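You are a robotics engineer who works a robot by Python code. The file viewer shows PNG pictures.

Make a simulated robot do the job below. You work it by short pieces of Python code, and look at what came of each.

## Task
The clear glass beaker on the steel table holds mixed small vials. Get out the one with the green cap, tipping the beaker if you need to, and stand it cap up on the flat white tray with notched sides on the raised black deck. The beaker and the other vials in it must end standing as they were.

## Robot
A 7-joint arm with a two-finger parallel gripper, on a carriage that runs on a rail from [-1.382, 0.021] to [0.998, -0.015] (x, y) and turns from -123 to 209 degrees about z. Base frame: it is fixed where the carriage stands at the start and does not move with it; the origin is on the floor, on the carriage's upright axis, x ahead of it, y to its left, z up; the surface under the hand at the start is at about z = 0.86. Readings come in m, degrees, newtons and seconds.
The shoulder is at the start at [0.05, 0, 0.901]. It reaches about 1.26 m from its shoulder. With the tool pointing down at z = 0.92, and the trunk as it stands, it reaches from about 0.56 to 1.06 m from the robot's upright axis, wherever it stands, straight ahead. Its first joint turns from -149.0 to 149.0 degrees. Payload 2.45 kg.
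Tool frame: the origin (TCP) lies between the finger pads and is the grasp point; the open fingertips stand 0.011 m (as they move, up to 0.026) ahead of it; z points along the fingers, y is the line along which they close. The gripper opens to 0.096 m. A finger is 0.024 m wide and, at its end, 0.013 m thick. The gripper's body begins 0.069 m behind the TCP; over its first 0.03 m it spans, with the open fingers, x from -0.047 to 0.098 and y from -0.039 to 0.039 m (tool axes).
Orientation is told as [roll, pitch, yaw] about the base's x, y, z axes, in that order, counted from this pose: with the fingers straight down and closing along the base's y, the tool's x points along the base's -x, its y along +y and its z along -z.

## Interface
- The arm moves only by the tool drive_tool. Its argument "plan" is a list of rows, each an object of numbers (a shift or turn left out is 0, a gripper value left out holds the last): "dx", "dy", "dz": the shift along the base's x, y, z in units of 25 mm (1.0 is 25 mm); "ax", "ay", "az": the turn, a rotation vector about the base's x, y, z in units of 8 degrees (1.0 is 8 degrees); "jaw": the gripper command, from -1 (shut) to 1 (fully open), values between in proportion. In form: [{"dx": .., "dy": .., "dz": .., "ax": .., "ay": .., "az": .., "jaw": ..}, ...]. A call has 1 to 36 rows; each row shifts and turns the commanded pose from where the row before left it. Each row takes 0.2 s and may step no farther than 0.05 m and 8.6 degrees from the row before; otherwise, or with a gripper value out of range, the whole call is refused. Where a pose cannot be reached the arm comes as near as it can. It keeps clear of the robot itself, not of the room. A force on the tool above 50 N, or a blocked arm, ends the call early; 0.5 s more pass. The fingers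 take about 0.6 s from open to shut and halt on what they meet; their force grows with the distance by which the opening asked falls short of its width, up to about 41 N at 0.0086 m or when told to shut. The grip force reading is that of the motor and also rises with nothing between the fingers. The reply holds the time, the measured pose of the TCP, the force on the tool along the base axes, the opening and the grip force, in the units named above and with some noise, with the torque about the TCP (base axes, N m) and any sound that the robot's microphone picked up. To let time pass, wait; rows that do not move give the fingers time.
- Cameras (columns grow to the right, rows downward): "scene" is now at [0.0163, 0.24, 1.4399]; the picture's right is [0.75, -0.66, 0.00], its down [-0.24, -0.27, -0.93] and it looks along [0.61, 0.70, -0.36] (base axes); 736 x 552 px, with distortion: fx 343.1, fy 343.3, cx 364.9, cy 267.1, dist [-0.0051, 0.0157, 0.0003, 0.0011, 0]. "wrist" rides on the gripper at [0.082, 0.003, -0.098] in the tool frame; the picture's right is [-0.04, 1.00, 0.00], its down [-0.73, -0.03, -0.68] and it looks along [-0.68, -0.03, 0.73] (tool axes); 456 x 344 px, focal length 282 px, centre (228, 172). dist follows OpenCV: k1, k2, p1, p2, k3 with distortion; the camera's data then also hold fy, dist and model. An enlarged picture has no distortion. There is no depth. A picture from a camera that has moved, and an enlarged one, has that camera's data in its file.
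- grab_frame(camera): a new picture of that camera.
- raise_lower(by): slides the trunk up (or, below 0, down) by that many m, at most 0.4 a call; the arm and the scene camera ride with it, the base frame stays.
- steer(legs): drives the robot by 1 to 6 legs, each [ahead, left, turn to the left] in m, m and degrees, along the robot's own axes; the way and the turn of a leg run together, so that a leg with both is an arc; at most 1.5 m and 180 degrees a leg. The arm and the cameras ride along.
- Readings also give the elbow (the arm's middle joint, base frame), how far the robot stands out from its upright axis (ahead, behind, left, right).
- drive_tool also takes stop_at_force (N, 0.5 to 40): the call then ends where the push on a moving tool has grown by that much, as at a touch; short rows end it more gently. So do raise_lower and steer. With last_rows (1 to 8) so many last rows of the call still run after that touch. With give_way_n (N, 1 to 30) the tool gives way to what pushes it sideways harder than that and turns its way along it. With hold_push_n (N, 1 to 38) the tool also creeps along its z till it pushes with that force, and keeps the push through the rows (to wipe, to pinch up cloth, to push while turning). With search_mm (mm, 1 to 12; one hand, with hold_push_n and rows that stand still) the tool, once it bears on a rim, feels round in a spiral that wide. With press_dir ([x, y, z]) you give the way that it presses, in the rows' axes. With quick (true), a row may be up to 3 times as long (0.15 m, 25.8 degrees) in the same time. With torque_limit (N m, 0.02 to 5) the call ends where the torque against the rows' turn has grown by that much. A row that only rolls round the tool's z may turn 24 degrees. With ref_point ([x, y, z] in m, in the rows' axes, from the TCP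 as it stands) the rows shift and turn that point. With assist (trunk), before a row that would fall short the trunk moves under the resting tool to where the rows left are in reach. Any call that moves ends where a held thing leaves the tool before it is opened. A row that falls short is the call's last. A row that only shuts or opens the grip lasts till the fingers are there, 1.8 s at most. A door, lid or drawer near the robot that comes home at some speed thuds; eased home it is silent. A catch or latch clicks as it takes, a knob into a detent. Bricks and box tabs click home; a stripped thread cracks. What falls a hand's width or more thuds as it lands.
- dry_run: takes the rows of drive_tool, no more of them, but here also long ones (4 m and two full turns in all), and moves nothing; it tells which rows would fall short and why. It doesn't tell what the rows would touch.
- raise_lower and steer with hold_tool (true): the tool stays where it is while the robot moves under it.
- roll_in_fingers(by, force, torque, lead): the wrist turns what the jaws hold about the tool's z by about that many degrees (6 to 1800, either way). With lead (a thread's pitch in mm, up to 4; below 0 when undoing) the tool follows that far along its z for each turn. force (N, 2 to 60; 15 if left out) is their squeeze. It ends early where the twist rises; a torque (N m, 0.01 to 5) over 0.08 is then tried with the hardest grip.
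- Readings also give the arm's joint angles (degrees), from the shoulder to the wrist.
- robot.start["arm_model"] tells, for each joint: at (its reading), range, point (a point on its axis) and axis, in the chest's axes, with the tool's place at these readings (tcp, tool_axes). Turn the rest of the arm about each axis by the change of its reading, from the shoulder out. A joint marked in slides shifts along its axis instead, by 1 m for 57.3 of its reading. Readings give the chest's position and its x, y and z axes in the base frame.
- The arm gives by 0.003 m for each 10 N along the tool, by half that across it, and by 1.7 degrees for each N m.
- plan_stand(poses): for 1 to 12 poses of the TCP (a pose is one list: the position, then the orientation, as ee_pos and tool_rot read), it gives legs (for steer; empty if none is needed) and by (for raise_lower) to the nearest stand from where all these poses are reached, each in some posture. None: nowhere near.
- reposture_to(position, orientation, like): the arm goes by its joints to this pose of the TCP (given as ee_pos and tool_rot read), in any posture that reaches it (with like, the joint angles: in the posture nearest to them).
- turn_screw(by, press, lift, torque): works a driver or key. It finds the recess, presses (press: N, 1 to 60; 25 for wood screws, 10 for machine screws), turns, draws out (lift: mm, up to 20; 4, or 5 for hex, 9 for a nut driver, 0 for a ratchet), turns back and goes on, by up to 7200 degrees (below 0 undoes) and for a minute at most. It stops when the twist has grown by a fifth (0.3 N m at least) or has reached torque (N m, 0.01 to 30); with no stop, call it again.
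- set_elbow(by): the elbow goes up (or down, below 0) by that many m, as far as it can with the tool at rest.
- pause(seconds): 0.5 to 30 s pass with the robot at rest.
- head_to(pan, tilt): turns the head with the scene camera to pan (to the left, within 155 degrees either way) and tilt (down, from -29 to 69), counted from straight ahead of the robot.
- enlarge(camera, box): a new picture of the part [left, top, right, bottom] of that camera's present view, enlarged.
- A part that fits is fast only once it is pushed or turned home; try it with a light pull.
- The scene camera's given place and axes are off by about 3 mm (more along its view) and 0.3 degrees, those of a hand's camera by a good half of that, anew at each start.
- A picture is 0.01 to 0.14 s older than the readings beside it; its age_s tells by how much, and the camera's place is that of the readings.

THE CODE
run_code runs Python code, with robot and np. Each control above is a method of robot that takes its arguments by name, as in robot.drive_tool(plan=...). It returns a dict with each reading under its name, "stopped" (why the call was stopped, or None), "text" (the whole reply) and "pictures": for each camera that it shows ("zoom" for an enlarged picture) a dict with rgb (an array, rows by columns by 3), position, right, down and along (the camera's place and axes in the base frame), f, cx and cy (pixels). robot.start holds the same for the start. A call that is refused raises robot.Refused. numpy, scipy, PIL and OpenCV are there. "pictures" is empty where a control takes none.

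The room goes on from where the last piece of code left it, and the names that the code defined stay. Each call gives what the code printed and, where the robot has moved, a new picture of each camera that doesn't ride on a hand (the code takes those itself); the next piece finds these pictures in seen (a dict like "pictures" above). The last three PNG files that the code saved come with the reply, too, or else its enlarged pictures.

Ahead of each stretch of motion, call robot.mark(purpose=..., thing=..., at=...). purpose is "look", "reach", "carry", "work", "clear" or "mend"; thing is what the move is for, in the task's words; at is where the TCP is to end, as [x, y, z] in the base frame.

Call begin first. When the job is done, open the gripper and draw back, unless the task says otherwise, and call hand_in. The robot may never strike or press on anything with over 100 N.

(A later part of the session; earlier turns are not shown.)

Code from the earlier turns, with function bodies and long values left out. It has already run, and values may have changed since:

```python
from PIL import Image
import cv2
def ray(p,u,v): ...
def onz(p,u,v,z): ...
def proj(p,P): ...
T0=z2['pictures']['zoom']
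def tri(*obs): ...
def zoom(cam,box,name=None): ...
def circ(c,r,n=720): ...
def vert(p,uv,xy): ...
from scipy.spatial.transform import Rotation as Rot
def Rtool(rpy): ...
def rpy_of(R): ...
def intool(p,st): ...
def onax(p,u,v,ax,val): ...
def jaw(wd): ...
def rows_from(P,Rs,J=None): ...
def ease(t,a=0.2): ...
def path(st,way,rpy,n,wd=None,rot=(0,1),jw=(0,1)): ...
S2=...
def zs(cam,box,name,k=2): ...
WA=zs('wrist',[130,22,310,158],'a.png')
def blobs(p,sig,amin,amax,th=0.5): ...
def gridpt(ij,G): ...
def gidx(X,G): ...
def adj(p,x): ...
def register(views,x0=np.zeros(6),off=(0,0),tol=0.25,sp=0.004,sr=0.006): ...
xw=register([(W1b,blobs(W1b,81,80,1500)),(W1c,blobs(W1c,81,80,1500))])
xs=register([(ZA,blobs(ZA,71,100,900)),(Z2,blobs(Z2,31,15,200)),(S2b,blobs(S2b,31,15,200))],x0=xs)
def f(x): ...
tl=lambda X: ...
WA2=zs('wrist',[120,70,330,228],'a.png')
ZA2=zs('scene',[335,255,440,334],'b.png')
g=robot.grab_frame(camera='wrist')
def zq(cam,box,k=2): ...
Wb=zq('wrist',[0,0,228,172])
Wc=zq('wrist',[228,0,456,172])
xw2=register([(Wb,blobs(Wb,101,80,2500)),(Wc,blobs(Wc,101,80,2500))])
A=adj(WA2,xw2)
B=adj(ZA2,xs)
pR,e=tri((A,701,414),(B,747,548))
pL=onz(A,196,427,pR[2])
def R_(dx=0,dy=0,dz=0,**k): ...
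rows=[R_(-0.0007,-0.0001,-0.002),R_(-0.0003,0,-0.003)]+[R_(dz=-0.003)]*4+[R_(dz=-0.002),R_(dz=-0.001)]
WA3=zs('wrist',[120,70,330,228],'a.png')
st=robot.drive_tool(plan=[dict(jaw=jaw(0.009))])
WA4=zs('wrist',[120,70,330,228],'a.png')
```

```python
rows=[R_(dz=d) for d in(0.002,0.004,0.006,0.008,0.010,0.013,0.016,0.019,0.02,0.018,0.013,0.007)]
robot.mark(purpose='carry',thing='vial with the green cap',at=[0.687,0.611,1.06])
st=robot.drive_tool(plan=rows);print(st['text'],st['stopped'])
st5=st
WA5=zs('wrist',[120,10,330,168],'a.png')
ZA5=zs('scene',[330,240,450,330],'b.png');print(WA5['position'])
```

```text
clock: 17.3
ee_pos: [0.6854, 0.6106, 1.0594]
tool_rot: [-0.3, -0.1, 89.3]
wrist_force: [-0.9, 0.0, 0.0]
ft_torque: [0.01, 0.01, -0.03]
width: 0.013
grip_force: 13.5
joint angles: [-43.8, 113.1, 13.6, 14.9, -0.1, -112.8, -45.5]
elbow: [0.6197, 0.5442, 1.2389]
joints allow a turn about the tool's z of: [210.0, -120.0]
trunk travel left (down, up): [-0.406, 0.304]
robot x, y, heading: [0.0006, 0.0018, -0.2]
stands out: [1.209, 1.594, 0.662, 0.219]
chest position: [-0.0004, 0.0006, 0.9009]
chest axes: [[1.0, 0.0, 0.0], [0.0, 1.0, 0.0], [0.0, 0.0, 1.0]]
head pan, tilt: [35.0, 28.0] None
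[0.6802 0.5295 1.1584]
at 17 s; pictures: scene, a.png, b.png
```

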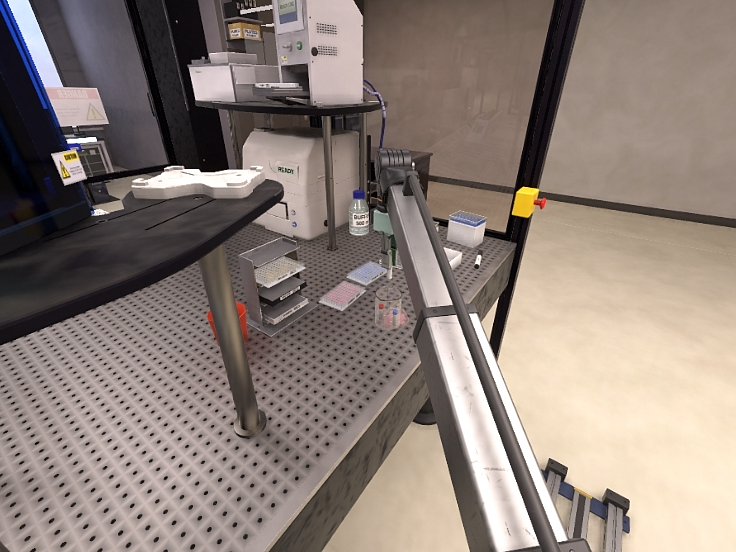

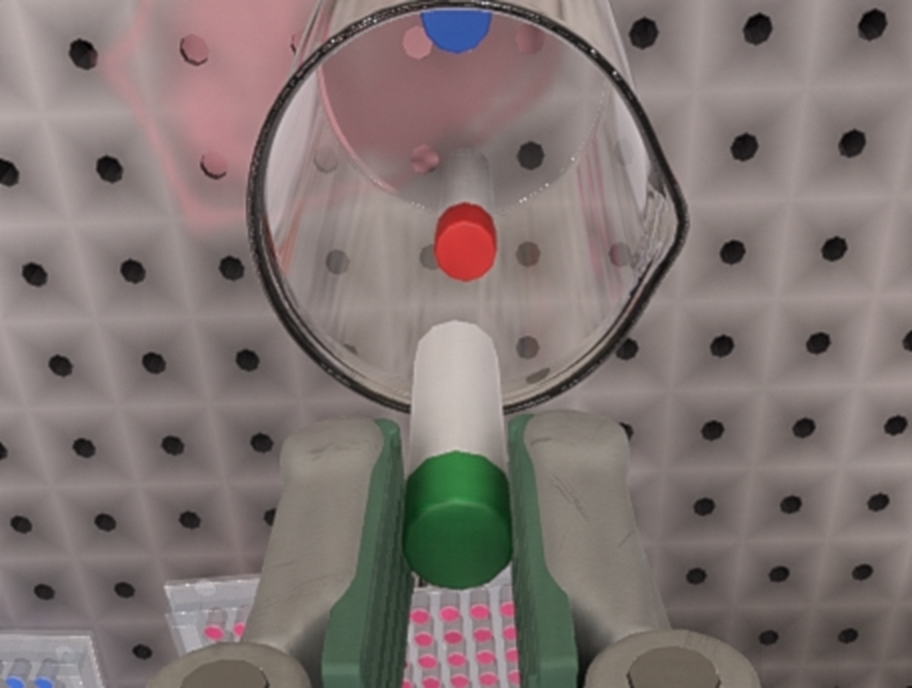

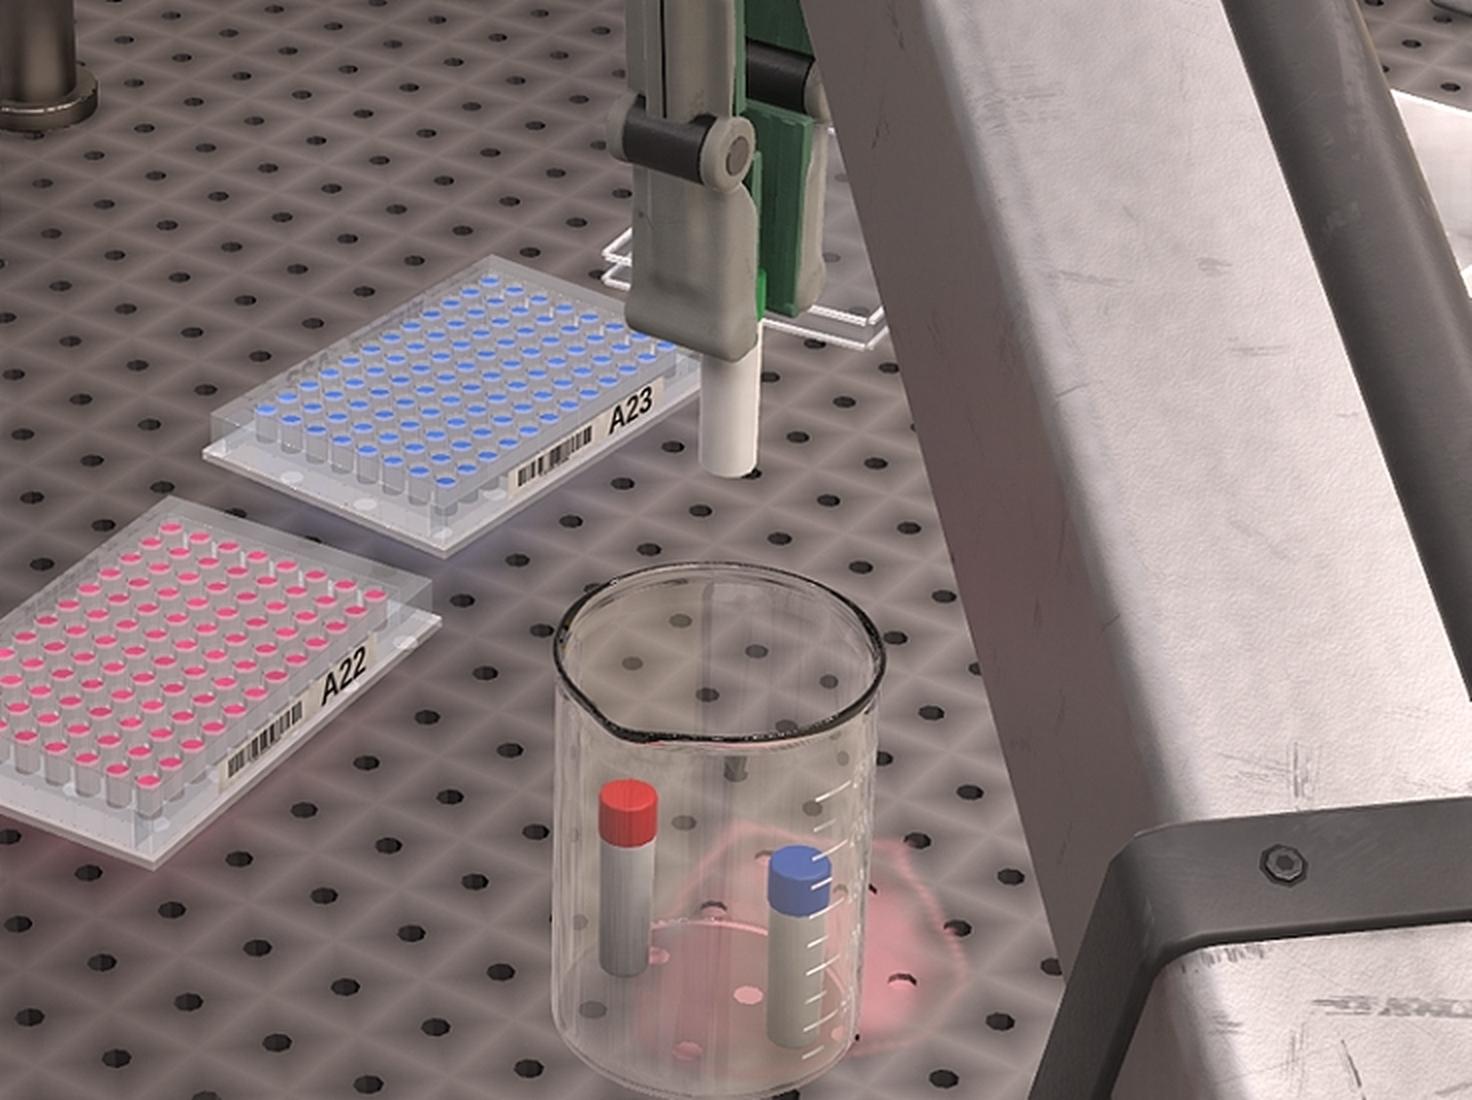

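```python
robot.mark(purpose='carry',thing='vial with the green cap',at=[0.685,0.611,1.36])
st=robot.raise_lower(by=0.30);print(st['text'],st['stopped'])
S3=robot.grab_frame(camera='scene')['pictures']['scene']
c=proj(S3,[0.27,0.65,1.323])[0];print(c,S3['position'])
T3=zs('scene',[int(c[0]-75),int(c[1]-56),int(c[0]+75),int(c[1]+56)],'b.png')
```

```text
clock: 21.1
ee_pos: [0.6859, 0.6105, 1.3599]
tool_rot: [-0.3, -0.1, 89.3]
wrist_force: [-0.3, 0.0, 0.5]
ft_torque: [0.06, -0.02, 0.0]
width: 0.013
grip_force: 14.2
joint angles: [-43.9, 113.1, 13.6, 14.9, -0.1, -112.8, -45.5]
elbow: [0.6208, 0.5474, 1.5342]
trunk travel left (down, up): [-0.706, 0.004]
robot x, y, heading: [0.0006, 0.0018, -0.2]
stands out: [1.209, 1.594, 0.662, 0.219]
chest position: [0.0004, -0.001, 1.1983]
chest axes: [[1.0, 0.0, 0.0001], [0.0, 1.0, 0.0001], [-0.0001, -0.0001, 1.0]]
head pan, tilt: [35.0, 28.0] None
[239.3104 354.9968] [0.0296 0.2221 1.7267]
at 21 s; pictures: scene, b.png
```

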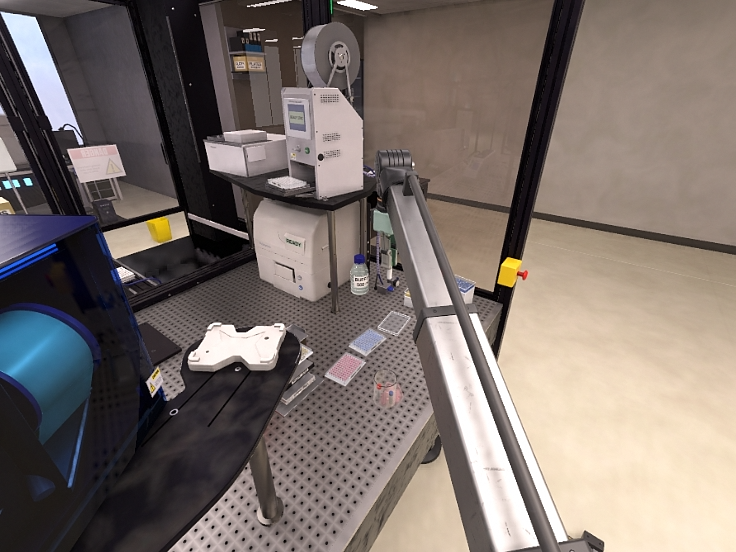

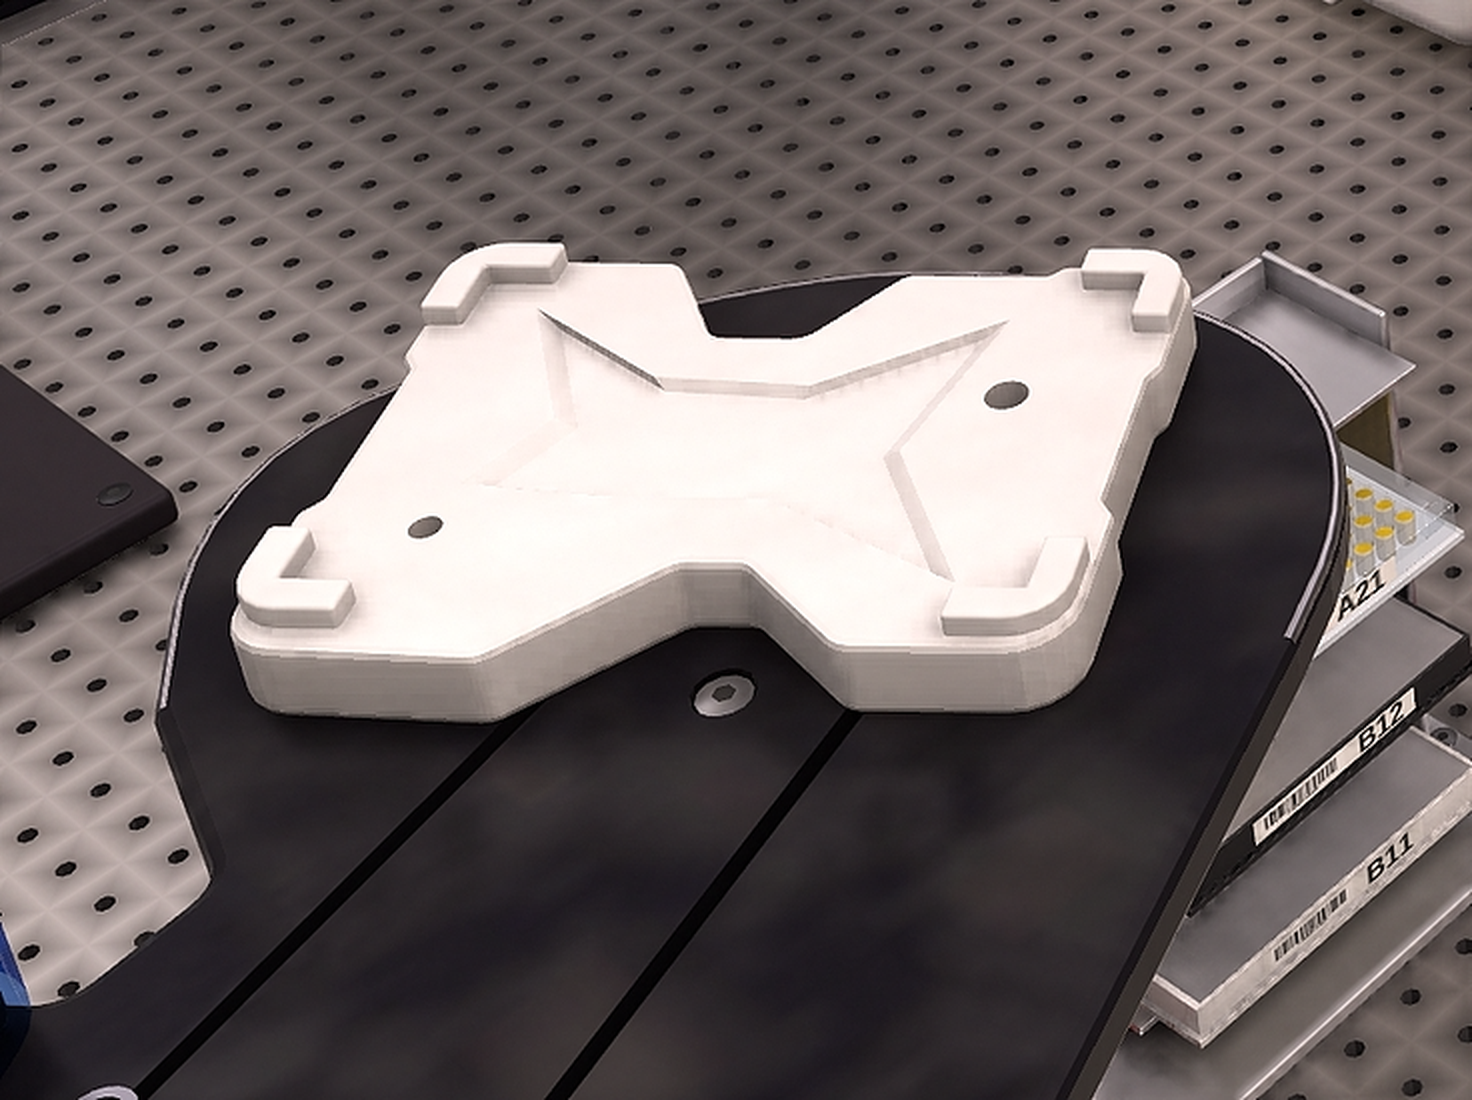

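```python
S3b=zq('scene',[270,400,440,540],1)
xs3=register([(S3b,blobs(S3b,31,12,200))],x0=xs,tol=0.3)
T3s=dict(T3);bb=blobs(T3,51,40,600);bb=bb[(bb[:,1]<230)|((bb[:,0]<200)&(bb[:,1]>600))]
xs3=register([(S3b,blobs(S3b,31,12,200)),(T3,bb)],x0=xs3,tol=0.3)
T3r=adj(T3,xs3);T0r=adj(T0,xs);S3r=adj(S3,xs3);S2r=adj(S2,xs)
print('raw big',tri((T0,506,235),(T3,1006,395)),'small',tri((T0,179,244),(T3,425,527)))
print('big',tri((T0r,506,235),(T3r,1006,395)),'small',tri((T0r,179,244),(T3r,425,527)))
print('star tip',tri((T0r,257,202),(T3r,540,311)),tri((T0r,512,218),(T3r,1008,320)))
for n,uv in dict(f1=(668,391),f2=(803,398),r=(886,457),n1=(770,500),n2=(635,497),l=(578,425),c=(722,448)).items(): print(n,onz(T3r,*uv,1.319))
print('machine top corner',vert(S3r,(95,216),(0.16,0.67)),onz(S3r,165,402,1.307))
print('sealer deck',tri((S3r,331,205),(S2r,322,110)))
```

```text
n [177] [177] rms mrad 0.09225506136378855 dpos [ 0.0046  0.0072 -0.0003] drot deg [ 0.1362 -0.2037 -0.0668]
n [177, 188] [177, 188] rms mrad 0.07690796898373979 dpos [0.0048 0.0077 0.0001] drot deg [ 0.108  -0.1854 -0.0737]
raw big (array([0.3341, 0.6561, 1.3131]), [0.0012, 0.0012]) small (array([0.2501, 0.7131, 1.3132]), [0.0012, 0.0012])
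big (array([0.3412, 0.665 , 1.3142]), [0.0011, 0.0011]) small (array([0.2571, 0.7223, 1.3142]), [0.001, 0.001])
star tip (array([0.3062, 0.7597, 1.3142]), [0.0011, 0.0011]) (array([0.3565, 0.6818, 1.3146]), [0.0013, 0.0013])
f1 [0.3015 0.7135 1.319 ]
f2 [0.3147 0.6911 1.319 ]
r [0.3127 0.6651 1.319 ]
n1 [0.2932 0.6728 1.319 ]
n2 [0.2798 0.6933 1.319 ]
l [0.2859 0.7189 1.319 ]
c [0.2971 0.6917 1.319 ]
machine top corner [0.1574 0.6707 1.6027] [0.159  0.6833 1.307 ]
sealer deck (array([0.9009, 0.9853, 1.3648]), [0.0071, 0.0071])
at 21 s; pictures: _t.png
```

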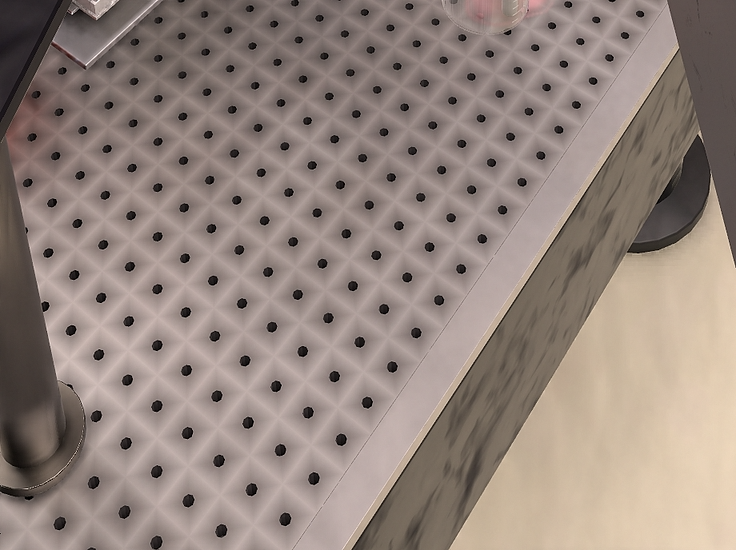

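```python
print('centre',onz(T3r,722,446,1.312))
for uv in[(210,172),(235,180),(262,192),(300,201),(331,206),(360,196)]:print('sealer deck',onz(S3r,*uv,1.365))
for uv in[(700,300),(900,274),(1200,315),(1300,380),(1340,470),(1290,635),(400,385),(220,510)]:print('deck',onz(T3r,*uv,1.299))
for cx,h in[(0.2,16),(0.4,32),(0.57,46),(0.74,60),(0.91,75)]:
    print(cx,h,Rot.from_euler('z',h,degrees=True).apply([0.6855,0.6105,0])[:2]+[cx,-0.015*cx])
```

```text
centre [0.302  0.7001 1.312 ]
sealer deck [0.9714 1.7865 1.365 ]
sealer deck [0.9406 1.5546 1.365 ]
sealer deck [0.8797 1.3057 1.365 ]
sealer deck [0.8786 1.1012 1.365 ]
sealer deck [0.8974 0.9732 1.365 ]
sealer deck [1.052  0.9622 1.365 ]
deck [0.3362 0.7563 1.299 ]
deck [0.3652 0.7298 1.299 ]
deck [0.3911 0.6691 1.299 ]
deck [0.388  0.6379 1.299 ]
deck [0.3733 0.6126 1.299 ]
deck [0.3363 0.5887 1.299 ]
deck [0.2855 0.782  1.299 ]
deck [0.2451 0.7767 1.299 ]
0.2 16 [0.6907 0.7728]
0.4 32 [0.6578 0.875 ]
0.57 46 [0.607  0.9086]
0.74 60 [0.554  0.8878]
0.91 75 [0.4977 0.8065]
at 21 s; pictures: none, as the robot has not moved
```

```python
def leg(st,x1,h1):
    x,y,h=st['robot x, y, heading'];y1=0.021+(x1+1.382)*(-0.036/2.38)
    d=Rot.from_euler('z',-(h+h1)/2,degrees=True).apply([x1-x,y1-y,0]);th=np.radians(h1-h)
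    k=(th/2)/np.sin(th/2) if abs(th)>1e-6 else 1
    return [float(d[0]*k),float(d[1]*k),float(h1-h)]
L=leg(st,0.36,26);print(L)
robot.mark(purpose='carry',thing='vial with the green cap',at=[0.708,0.844,1.36])
st=robot.steer(legs=[L]);print(st['text'],st['stopped'])
```

```text
[0.35179002118442576, -0.08796966536608286, 26.2]
clock: 23.8
ee_pos: [0.7287, 0.8374, 1.3602]
tool_rot: [-0.3, -0.2, 114.3]
wrist_force: [-0.9, 0.6, -0.8]
ft_torque: [0.02, -0.05, 0.02]
width: 0.013
grip_force: 13.8
joint angles: [-43.8, 113.3, 13.6, 14.9, -0.1, -112.9, -45.5]
elbow: [0.6937, 0.748, 1.5362]
trunk travel left (down, up): [-0.703, 0.007]
robot x, y, heading: [0.363, -0.0075, 24.8]
stands out: [0.811, 1.814, 0.965, 0.477]
chest position: [0.365, -0.0062, 1.1983]
chest axes: [[0.9061, 0.423, 0.0001], [-0.423, 0.9061, 0.0001], [-0.0001, -0.0001, 1.0]]
head pan, tilt: [35.0, 28.0] None
at 24 s; pictures: scene
```

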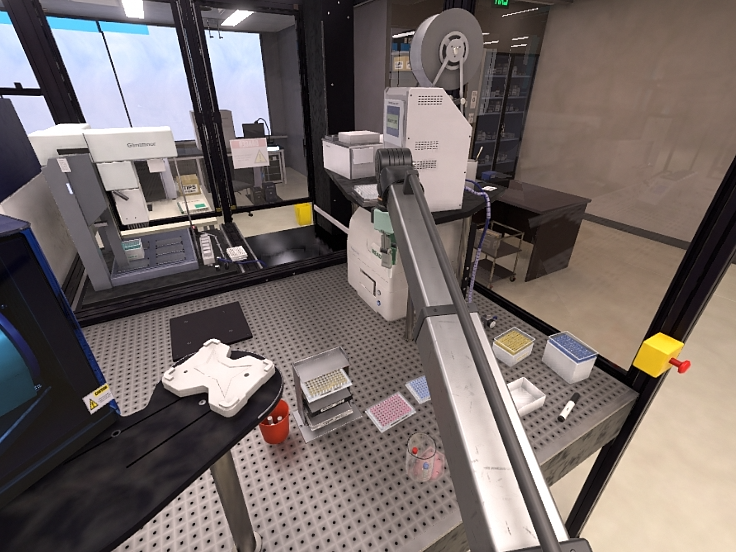

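```python
S4=seen['scene'];c=proj(S4,[0.302,0.70,1.312])[0]
T4=zs('scene',[int(c[0]-75),int(c[1]-56),int(c[0]+75),int(c[1]+56)],'a.png')
L=leg(st,0.915,76);print(L)
robot.mark(purpose='carry',thing='vial with the green cap',at=[0.488,0.80,1.36])
st=robot.steer(legs=[L]);print(st['text'],st['stopped'])
S5=robot.grab_frame(camera='scene')['pictures']['scene']
c=proj(S5,[[0.302,0.70,1.312],st['ee_pos']]);print(c)
m=c.mean(0)
T5=zs('scene',[int(m[0]-100),int(m[1]-70),int(m[0]+85),int(m[1]+69)],'b.png')
W5=robot.grab_frame(camera='wrist')['pictures']['wrist'];Image.fromarray(W5['rgb']).resize((912,688),Image.LANCZOS).save('c.png')
```

```text
[0.3588683132251635, -0.4439275013682234, 51.2]
clock: 27.3
ee_pos: [0.4938, 0.7979, 1.3599]
tool_rot: [-0.3, -0.2, 165.5]
wrist_force: [-0.1, 0.3, -1.3]
ft_torque: [-0.02, 0.04, 0.03]
width: 0.013
grip_force: 13.5
joint angles: [-43.9, 113.3, 13.6, 14.9, -0.1, -112.9, -45.5]
elbow: [0.5414, 0.7183, 1.5387]
trunk travel left (down, up): [-0.703, 0.007]
robot x, y, heading: [0.9235, -0.0139, 76.5]
stands out: [0.738, 0.681, 2.48, 0.304]
chest position: [0.9225, -0.0139, 1.1979]
chest axes: [[0.2385, 0.9712, -0.0001], [-0.9712, 0.2385, -0.0002], [-0.0001, 0.0002, 1.0]]
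head pan, tilt: [35.0, 28.0] None
[[301.6069 274.469 ]
 [388.467  253.1023]]
at 27 s; pictures: scene, a.png, b.png, c.png
```

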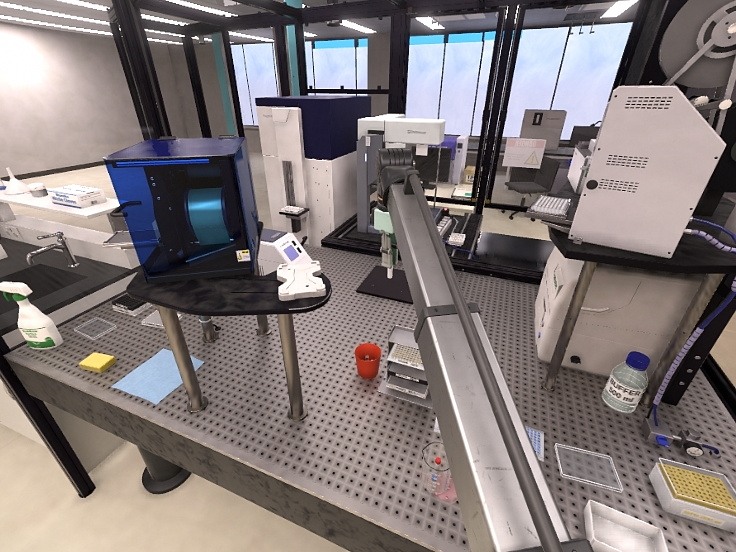

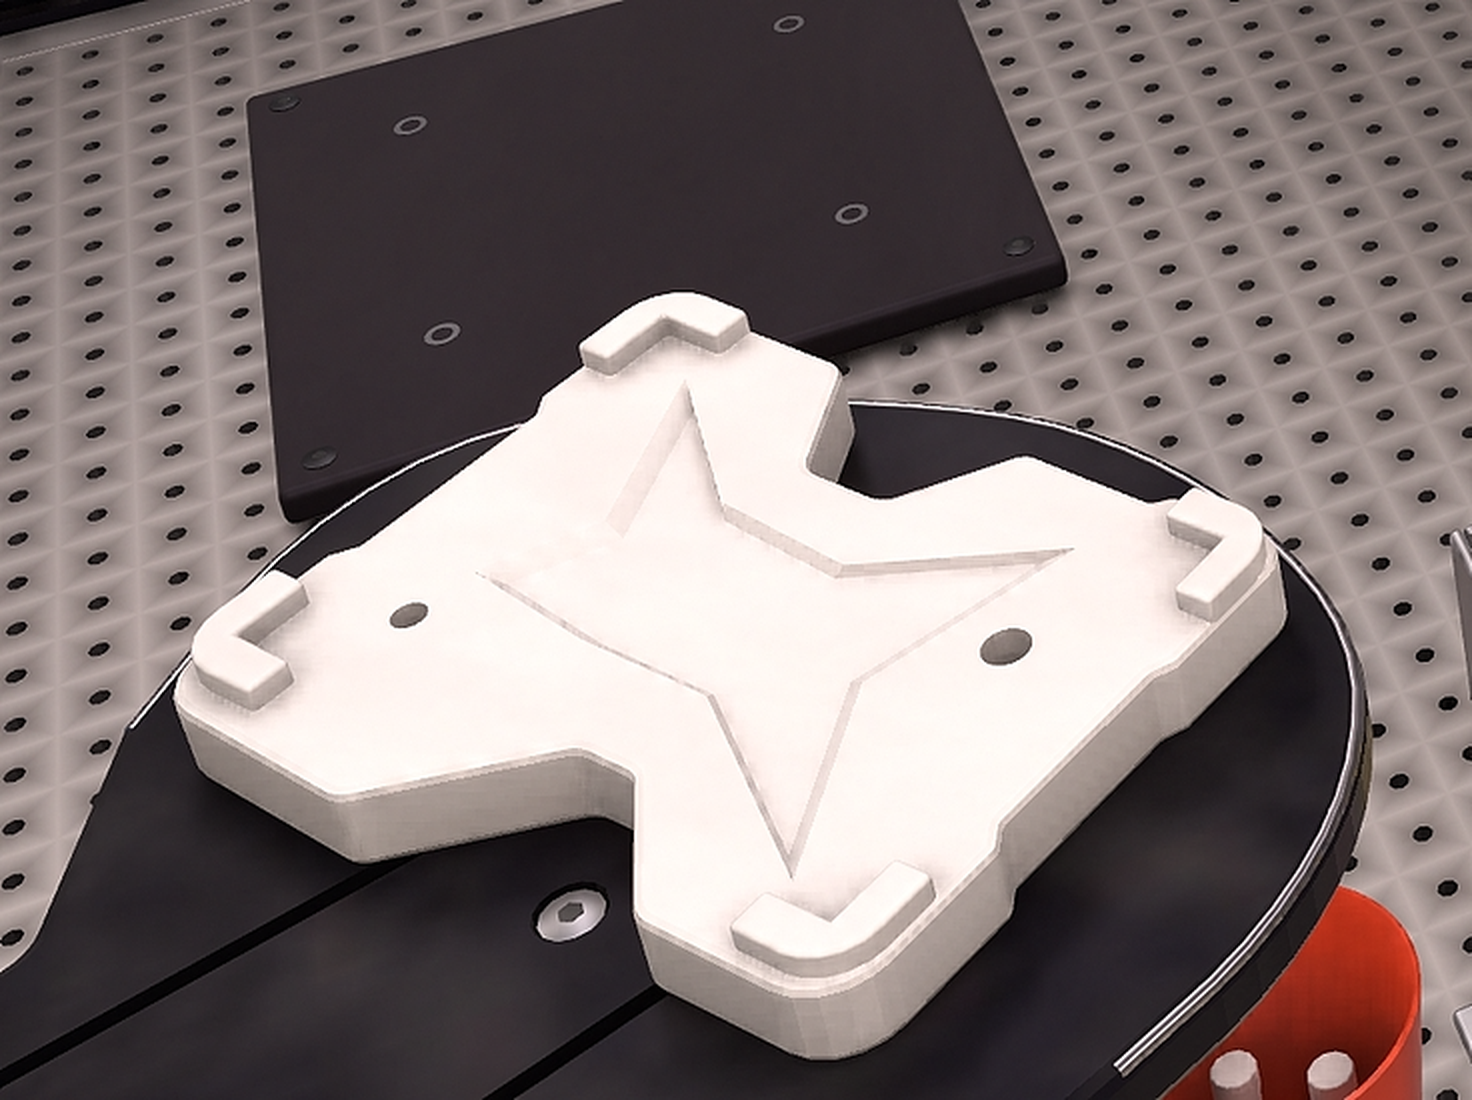

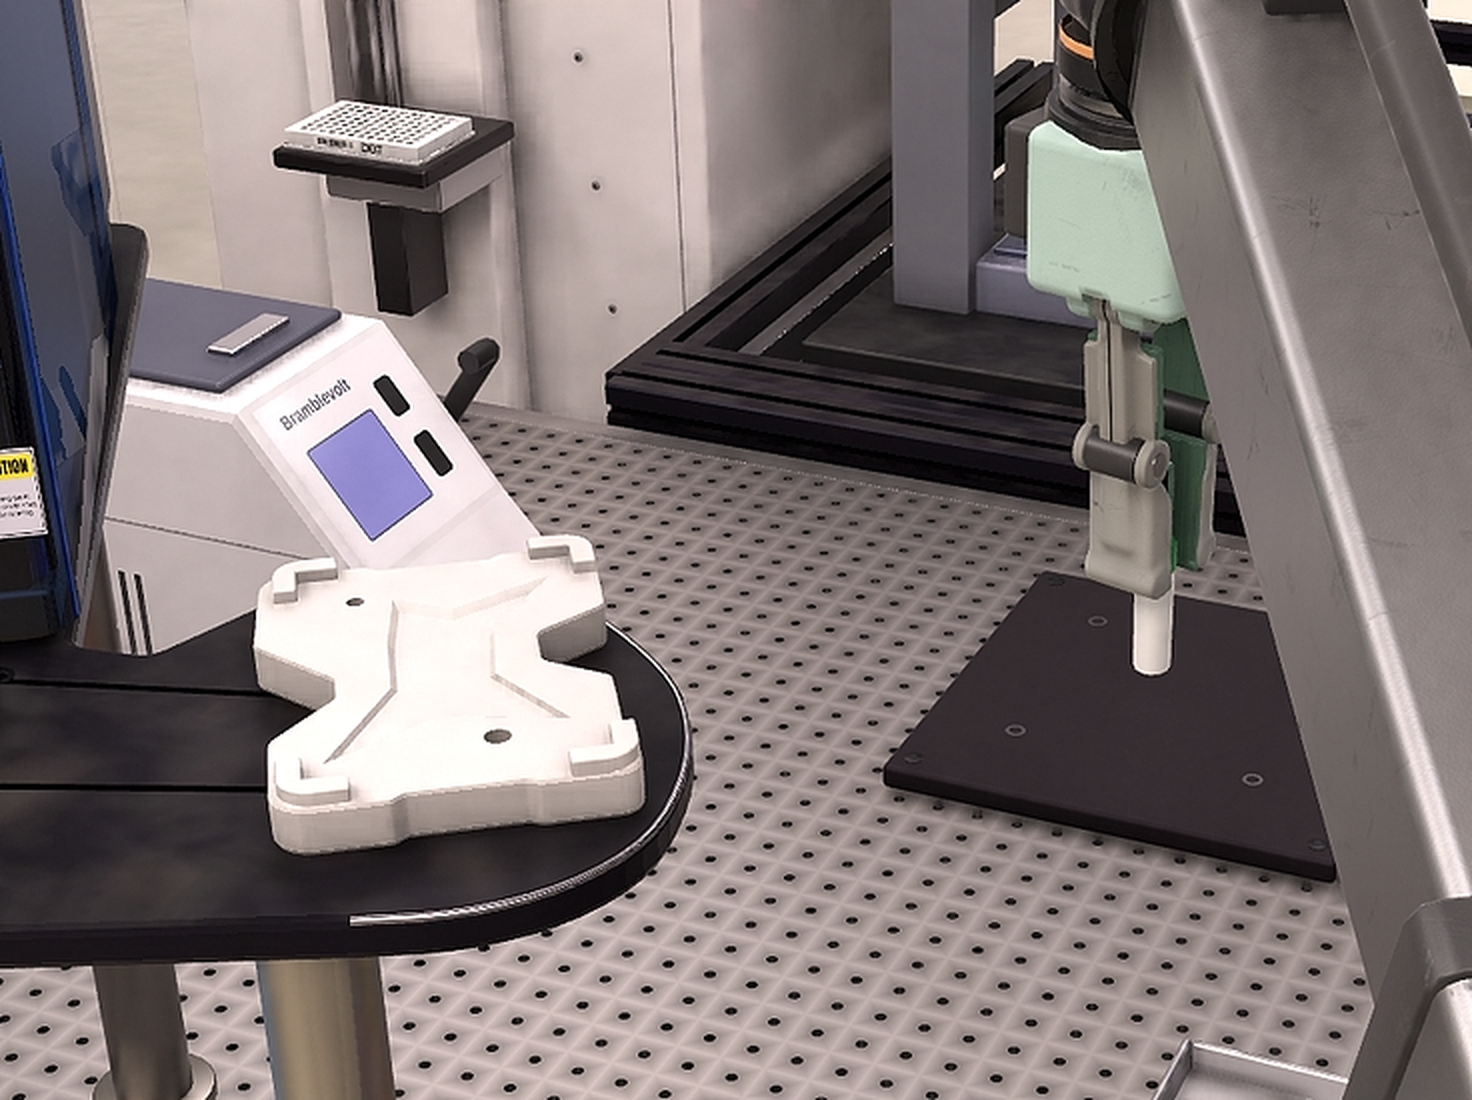

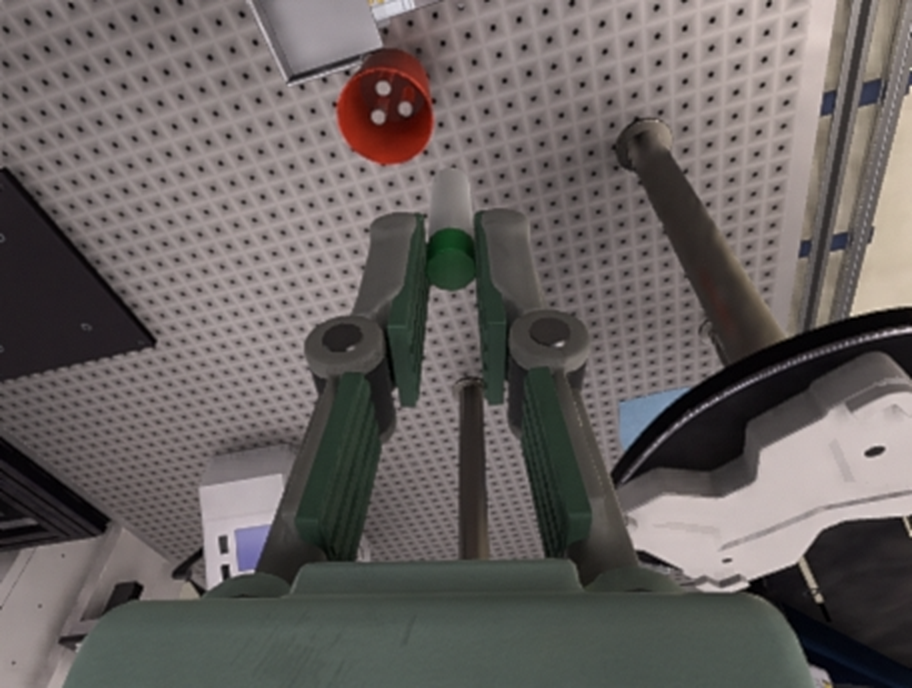

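```python
def xsrot(h):
    R=Rot.from_euler('z',h,degrees=True);return np.r_[R.apply(xs3[:3]),R.apply(xs3[3:])]
xs5=xsrot(76.2);T5r=adj(T5,xs5);T4r=adj(T4,xsrot(25.0))
print('big',tri((T5r,497,736),(W5,437.3,225.3)),tri((T5r,497,736),(T3r,1006,395),(T4r,1006,646)))
print('small',tri((T5r,355,602),(W5,363.3,279.8)),tri((T5r,355,602),(T3r,425,527),(T4r,408,615)))
print('centre',onz(T5r,440,662,1.312),onz(T4r,725,615,1.312))
print('vial bottom',tri((T5r,1153,666),(W5,225.5,92)),st['ee_pos'])
rows,P=path(st,[(0.455,0.795,1.388),(0.39,0.765,1.399),(0.33,0.722,1.396),(0.302,0.700,1.387)],[-0.1,-0.1,165.5],14)
print(P);print(robot.dry_run(plan=rows)['text'])
```

```text
big (array([0.3376, 0.6635, 1.3157]), [0.0005, 0.0005]) (array([0.3381, 0.6625, 1.3172]), [0.0003, 0.0001, 0.0003])
small (array([0.2538, 0.7201, 1.3156]), [0.0006, 0.0006]) (array([0.2544, 0.7191, 1.3172]), [0.0003, 0.0002, 0.0003])
centre [0.2949 0.7023 1.312 ] [0.2995 0.6993 1.312 ]
vial bottom (array([0.496 , 0.7995, 1.3005]), [0.0003, 0.0003]) [0.4938, 0.7979, 1.3599]
[[0.4938 0.7979 1.3599]
 [0.4909 0.7979 1.3624]
 [0.4822 0.7979 1.3697]
 [0.4675 0.7971 1.3807]
 [0.4501 0.7938 1.3902]
 [0.4318 0.7873 1.3955]
 [0.4129 0.7783 1.398 ]
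 [0.3943 0.7677 1.3989]
 [0.3765 0.7562 1.3994]
 [0.3595 0.7443 1.3994]
 [0.3431 0.7321 1.3982]
 [0.3271 0.7198 1.3953]
 [0.3132 0.7088 1.391 ]
 [0.3048 0.7022 1.388 ]
 [0.302  0.7    1.387 ]]
every row is in reach
at 27 s; pictures: scene
```

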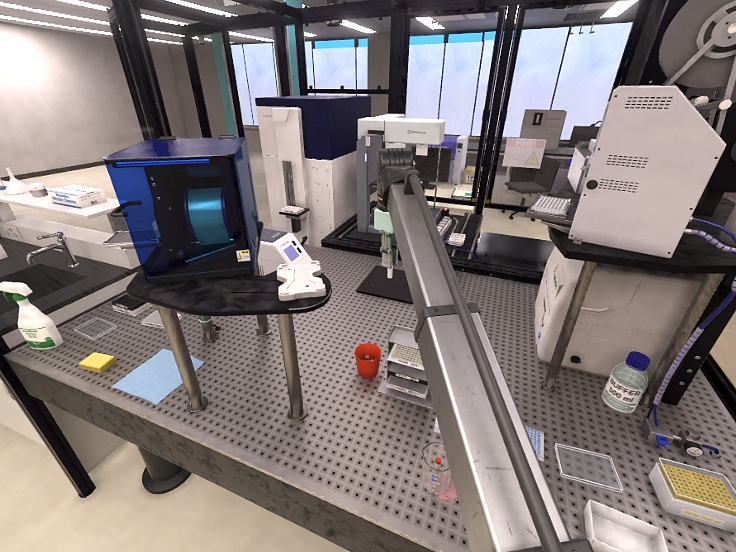

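```python
rows,P=path(st,[(0.455,0.793,1.388),(0.39,0.763,1.400),(0.328,0.719,1.397),(0.297,0.696,1.388)],[-0.2,-0.1,165.5],14)
t=robot.dry_run(plan=rows)['text'];print(t)
if t.startswith('every'):
    robot.mark(purpose='carry',thing='vial with the green cap',at=[0.297,0.696,1.376])
    st=robot.drive_tool(plan=rows);print(st['text'],st['stopped'])
    st6=st
    W6=zs('wrist',[108,0,348,181],'a.png')
    T6=zs('scene',[245,220,365,310],'b.png')
```

```text
every row is in reach
clock: 30.5
ee_pos: [0.2968, 0.6947, 1.3876]
tool_rot: [-0.3, -0.2, 165.5]
wrist_force: [1.0, 0.7, 0.5]
ft_torque: [-0.04, 0.05, 0.01]
width: 0.013
grip_force: 14.4
joint angles: [-57.8, 113.8, 15.0, 16.2, -0.2, -113.5, -31.6]
elbow: [0.3627, 0.6297, 1.5641]
joints allow a turn about the tool's z of: [200.0, -140.0]
trunk travel left (down, up): [-0.703, 0.007]
robot x, y, heading: [0.9239, -0.014, 76.5]
stands out: [0.59, 0.68, 2.48, 0.303]
chest position: [0.923, -0.014, 1.1979]
chest axes: [[0.2382, 0.9712, 0.0], [-0.9712, 0.2382, 0.0], [0.0, 0.0, 1.0]]
head pan, tilt: [35.0, 28.0] None
at 30 s; pictures: scene, a.png, b.png
```

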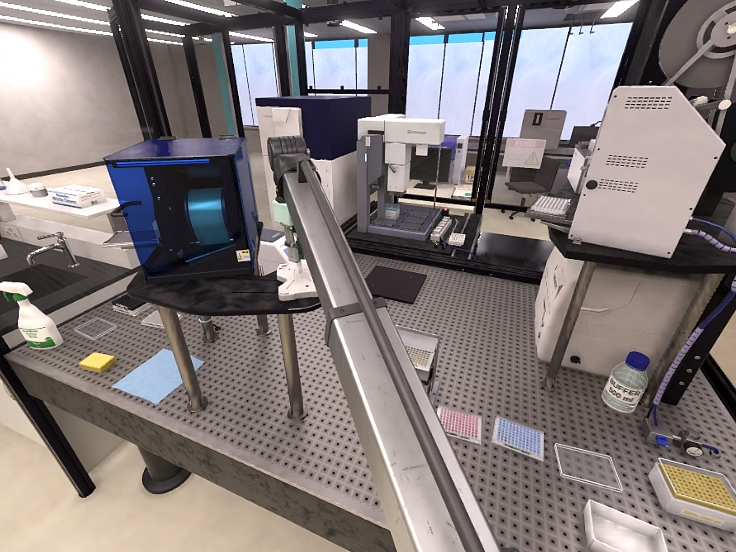

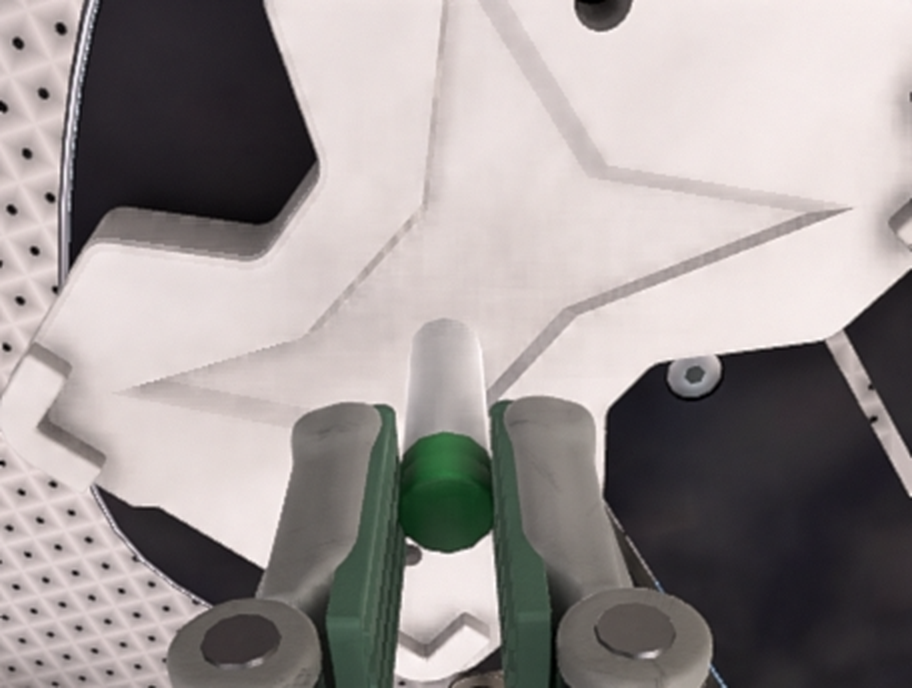

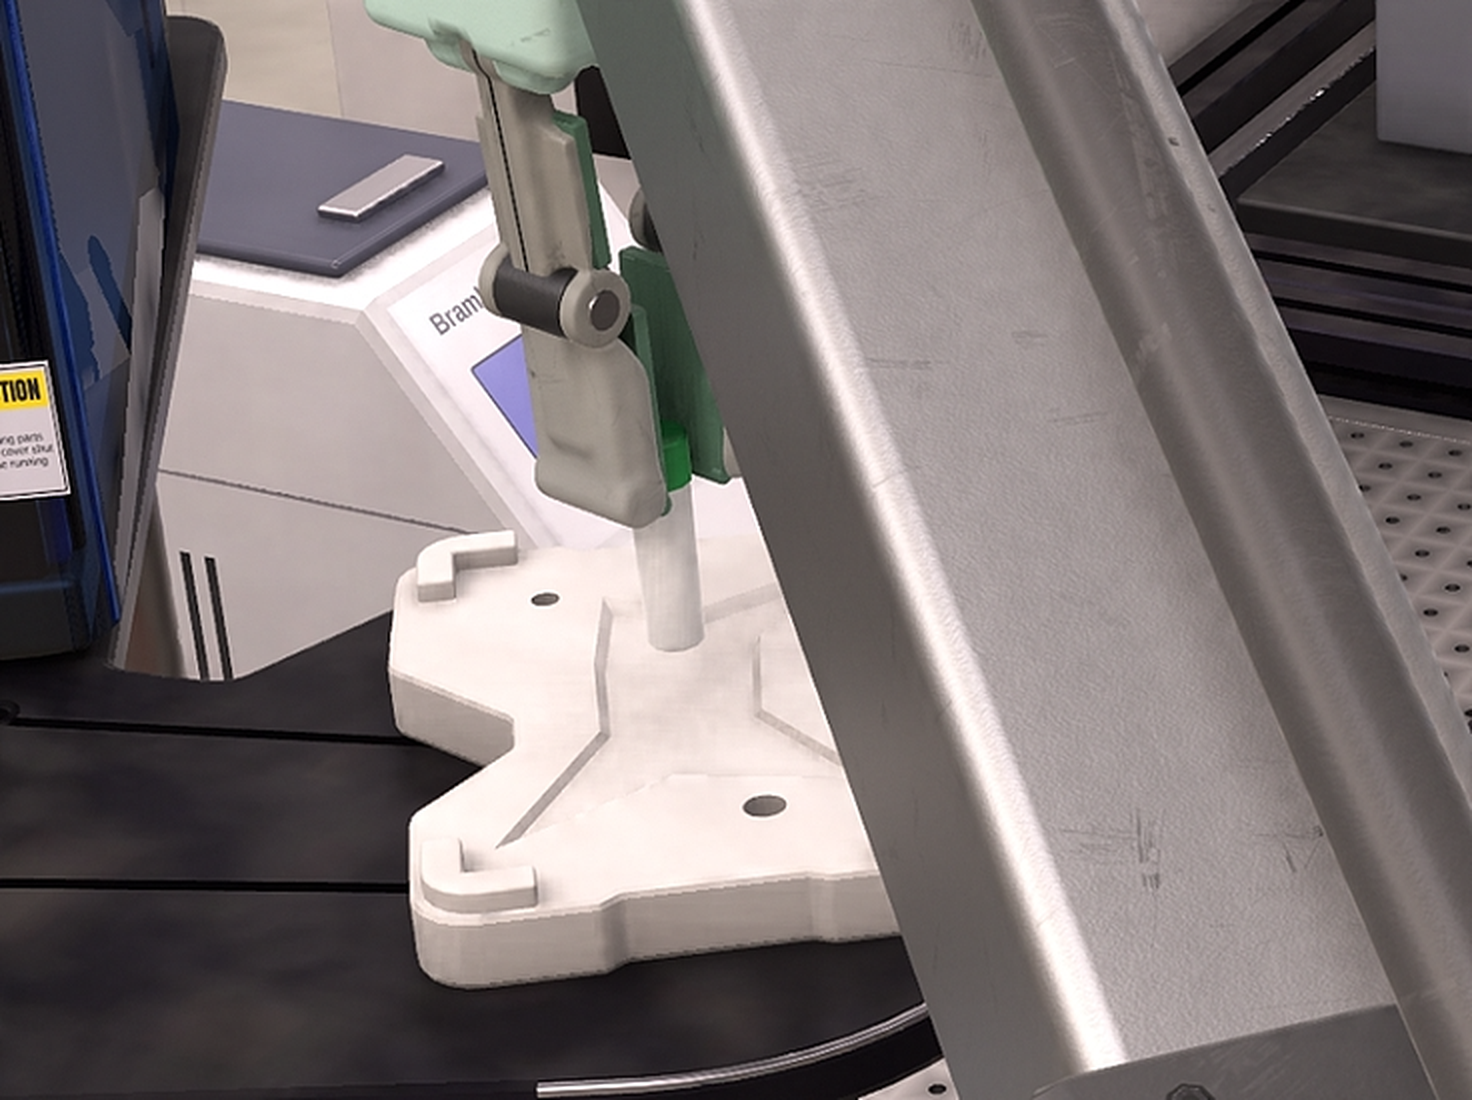

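```python
T6r=adj(T6,xs5)
print('big',tri((T6r,765,805),(W6,603,2)),'small',tri((T6r,545,599),(W6,409,554)),'tip',tri((T6r,497,848),(W6,852,208)))
c1=tri((T6r,609,735),(W6,570,308));c2=tri((T6r,754,716),(W6,427,212));print(c1,c2)
vb=tri((T6r,677,640),(W6,443,345));print('vial bottom',vb)
vc=tri((T6r,661,478),(W6,445,468));print('cap bottom',vc)
zf=(c1[0][2]+c2[0][2])/2
Q=np.array([onz(W6,*uv,zf) for uv in[(570,308),(427,212),(308,340),(597,179)]]);print(Q,'centre',(Q[0]+Q[2])/2)
# vertical guide lines over the vial
for p,n in((T6r,'a.png'),(W6,'b.png')):
    im=p['rgb'].copy();b=vb[0];side=np.cross(b-p['position'],[0,0,1]);side/=np.linalg.norm(side)
    for sg in(-1,1):
        q=proj(p,[b+sg*0.007*side,b+sg*0.007*side+[0,0,0.036]]).round().astype(int);cv2.line(im,tuple(map(int,q[0])),tuple(map(int,q[1])),(255,0,0),1)
    cv2.polylines(im,[proj(p,circ([b[0],b[1],zf],0.0057,40)).round().astype(np.int32)],True,(0,0,255),1)
    c=proj(p,b+[0,0,0.012])[0].astype(int);Image.fromarray(im[c[1]-180:c[1]+180,c[0]-200:c[0]+200]).resize((800,720),Image.LANCZOS).save(n)
```

```text
big (array([0.3372, 0.6639, 1.3161]), [0.0004, 0.0004]) small (array([0.2546, 0.7192, 1.3168]), [0.0001, 0.0001]) tip (array([0.2985, 0.6324, 1.3159]), [0.0001, 0.0001])
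(array([0.2947, 0.6778, 1.3151]), [0.0001, 0.0001]) (array([0.3164, 0.6959, 1.3142]), [0.0003, 0.0003])
vial bottom (array([0.2997, 0.6979, 1.3269]), [0.0003, 0.0003])
cap bottom (array([0.3004, 0.6969, 1.3633]), [0.0002, 0.0002])
[[0.2944 0.6778 1.3147]
 [0.3163 0.6957 1.3147]
 [0.3016 0.7217 1.3147]
 [0.3135 0.6692 1.3147]] centre [0.298  0.6997 1.3147]
at 30 s; pictures: a.png, b.png
```

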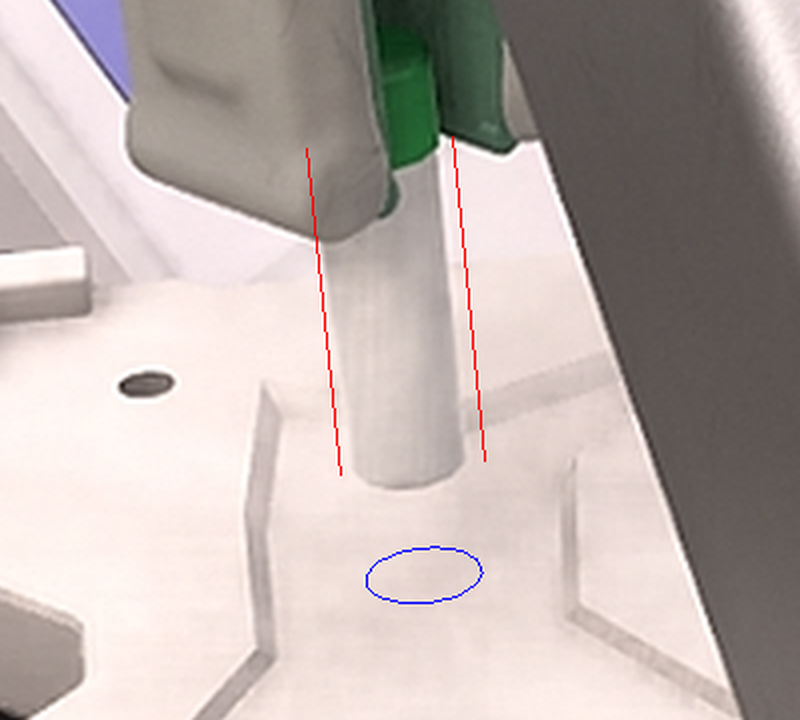

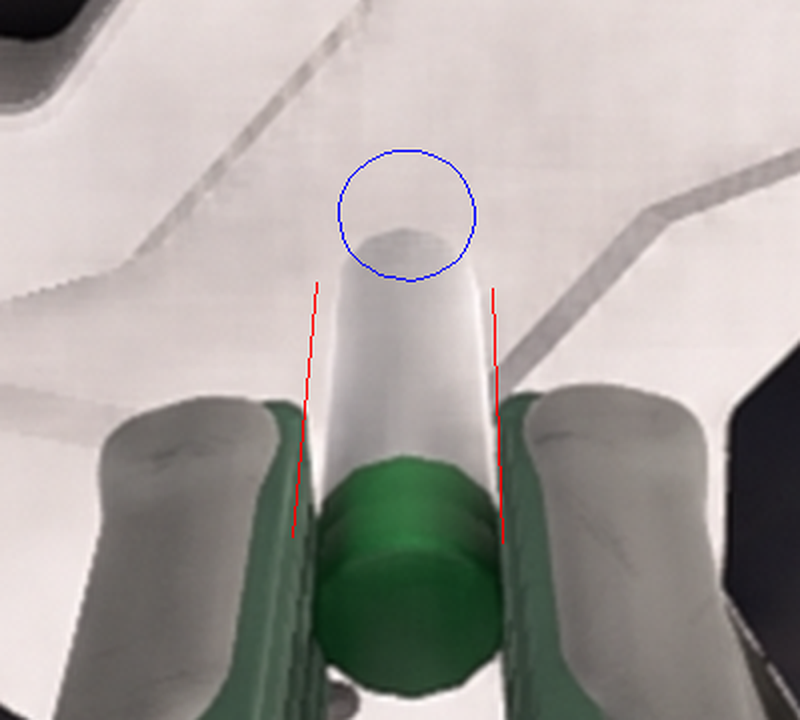

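```python
rows=[R_(-0.0003,0.0003,-0.002),R_(-0.0003,0.0003,-0.003),R_(dz=-0.002),R_(dz=-0.0015)]+[R_(dz=-0.0008)]*9
robot.mark(purpose='carry',thing='vial with the green cap',at=[0.296,0.695,1.375])
st=robot.drive_tool(plan=rows,stop_at_force=2);print(st['text'],st['stopped'])
W7=zs('wrist',[108,0,348,181],'a.png')
T7=zs('scene',[245,220,365,310],'b.png');print(W6['position'],W7['position'])
```

```text
clock: 33.1
ee_pos: [0.2975, 0.6962, 1.3759]
tool_rot: [-0.3, -0.2, 165.5]
wrist_force: [-0.2, 1.0, 0.2]
ft_torque: [0.02, -0.02, -0.04]
width: 0.013
grip_force: 13.4
joint angles: [-57.8, 113.3, 14.9, 16.0, -0.1, -113.0, -31.6]
elbow: [0.3616, 0.6307, 1.5551]
joints allow a turn about the tool's z of: [200.0, -140.0]
trunk travel left (down, up): [-0.703, 0.007]
robot x, y, heading: [0.9239, -0.014, 76.5]
stands out: [0.591, 0.68, 2.48, 0.303]
chest position: [0.923, -0.0141, 1.1979]
chest axes: [[0.2382, 0.9712, 0.0], [-0.9712, 0.2382, 0.0], [0.0, 0.0, 1.0]]
head pan, tilt: [35.0, 28.0]
stopped in row 11: the force on the tool changed by as much as was asked; the commanded pose now lies on the row's line, as far along as the tool got stopped in row 11: the force on the tool changed by as much as was asked; the commanded pose now lies on the row's line, as far along as the tool got
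[0.3758 0.672  1.4846] [0.3755 0.6724 1.4754]
at 33 s; pictures: scene, a.png, b.png
```

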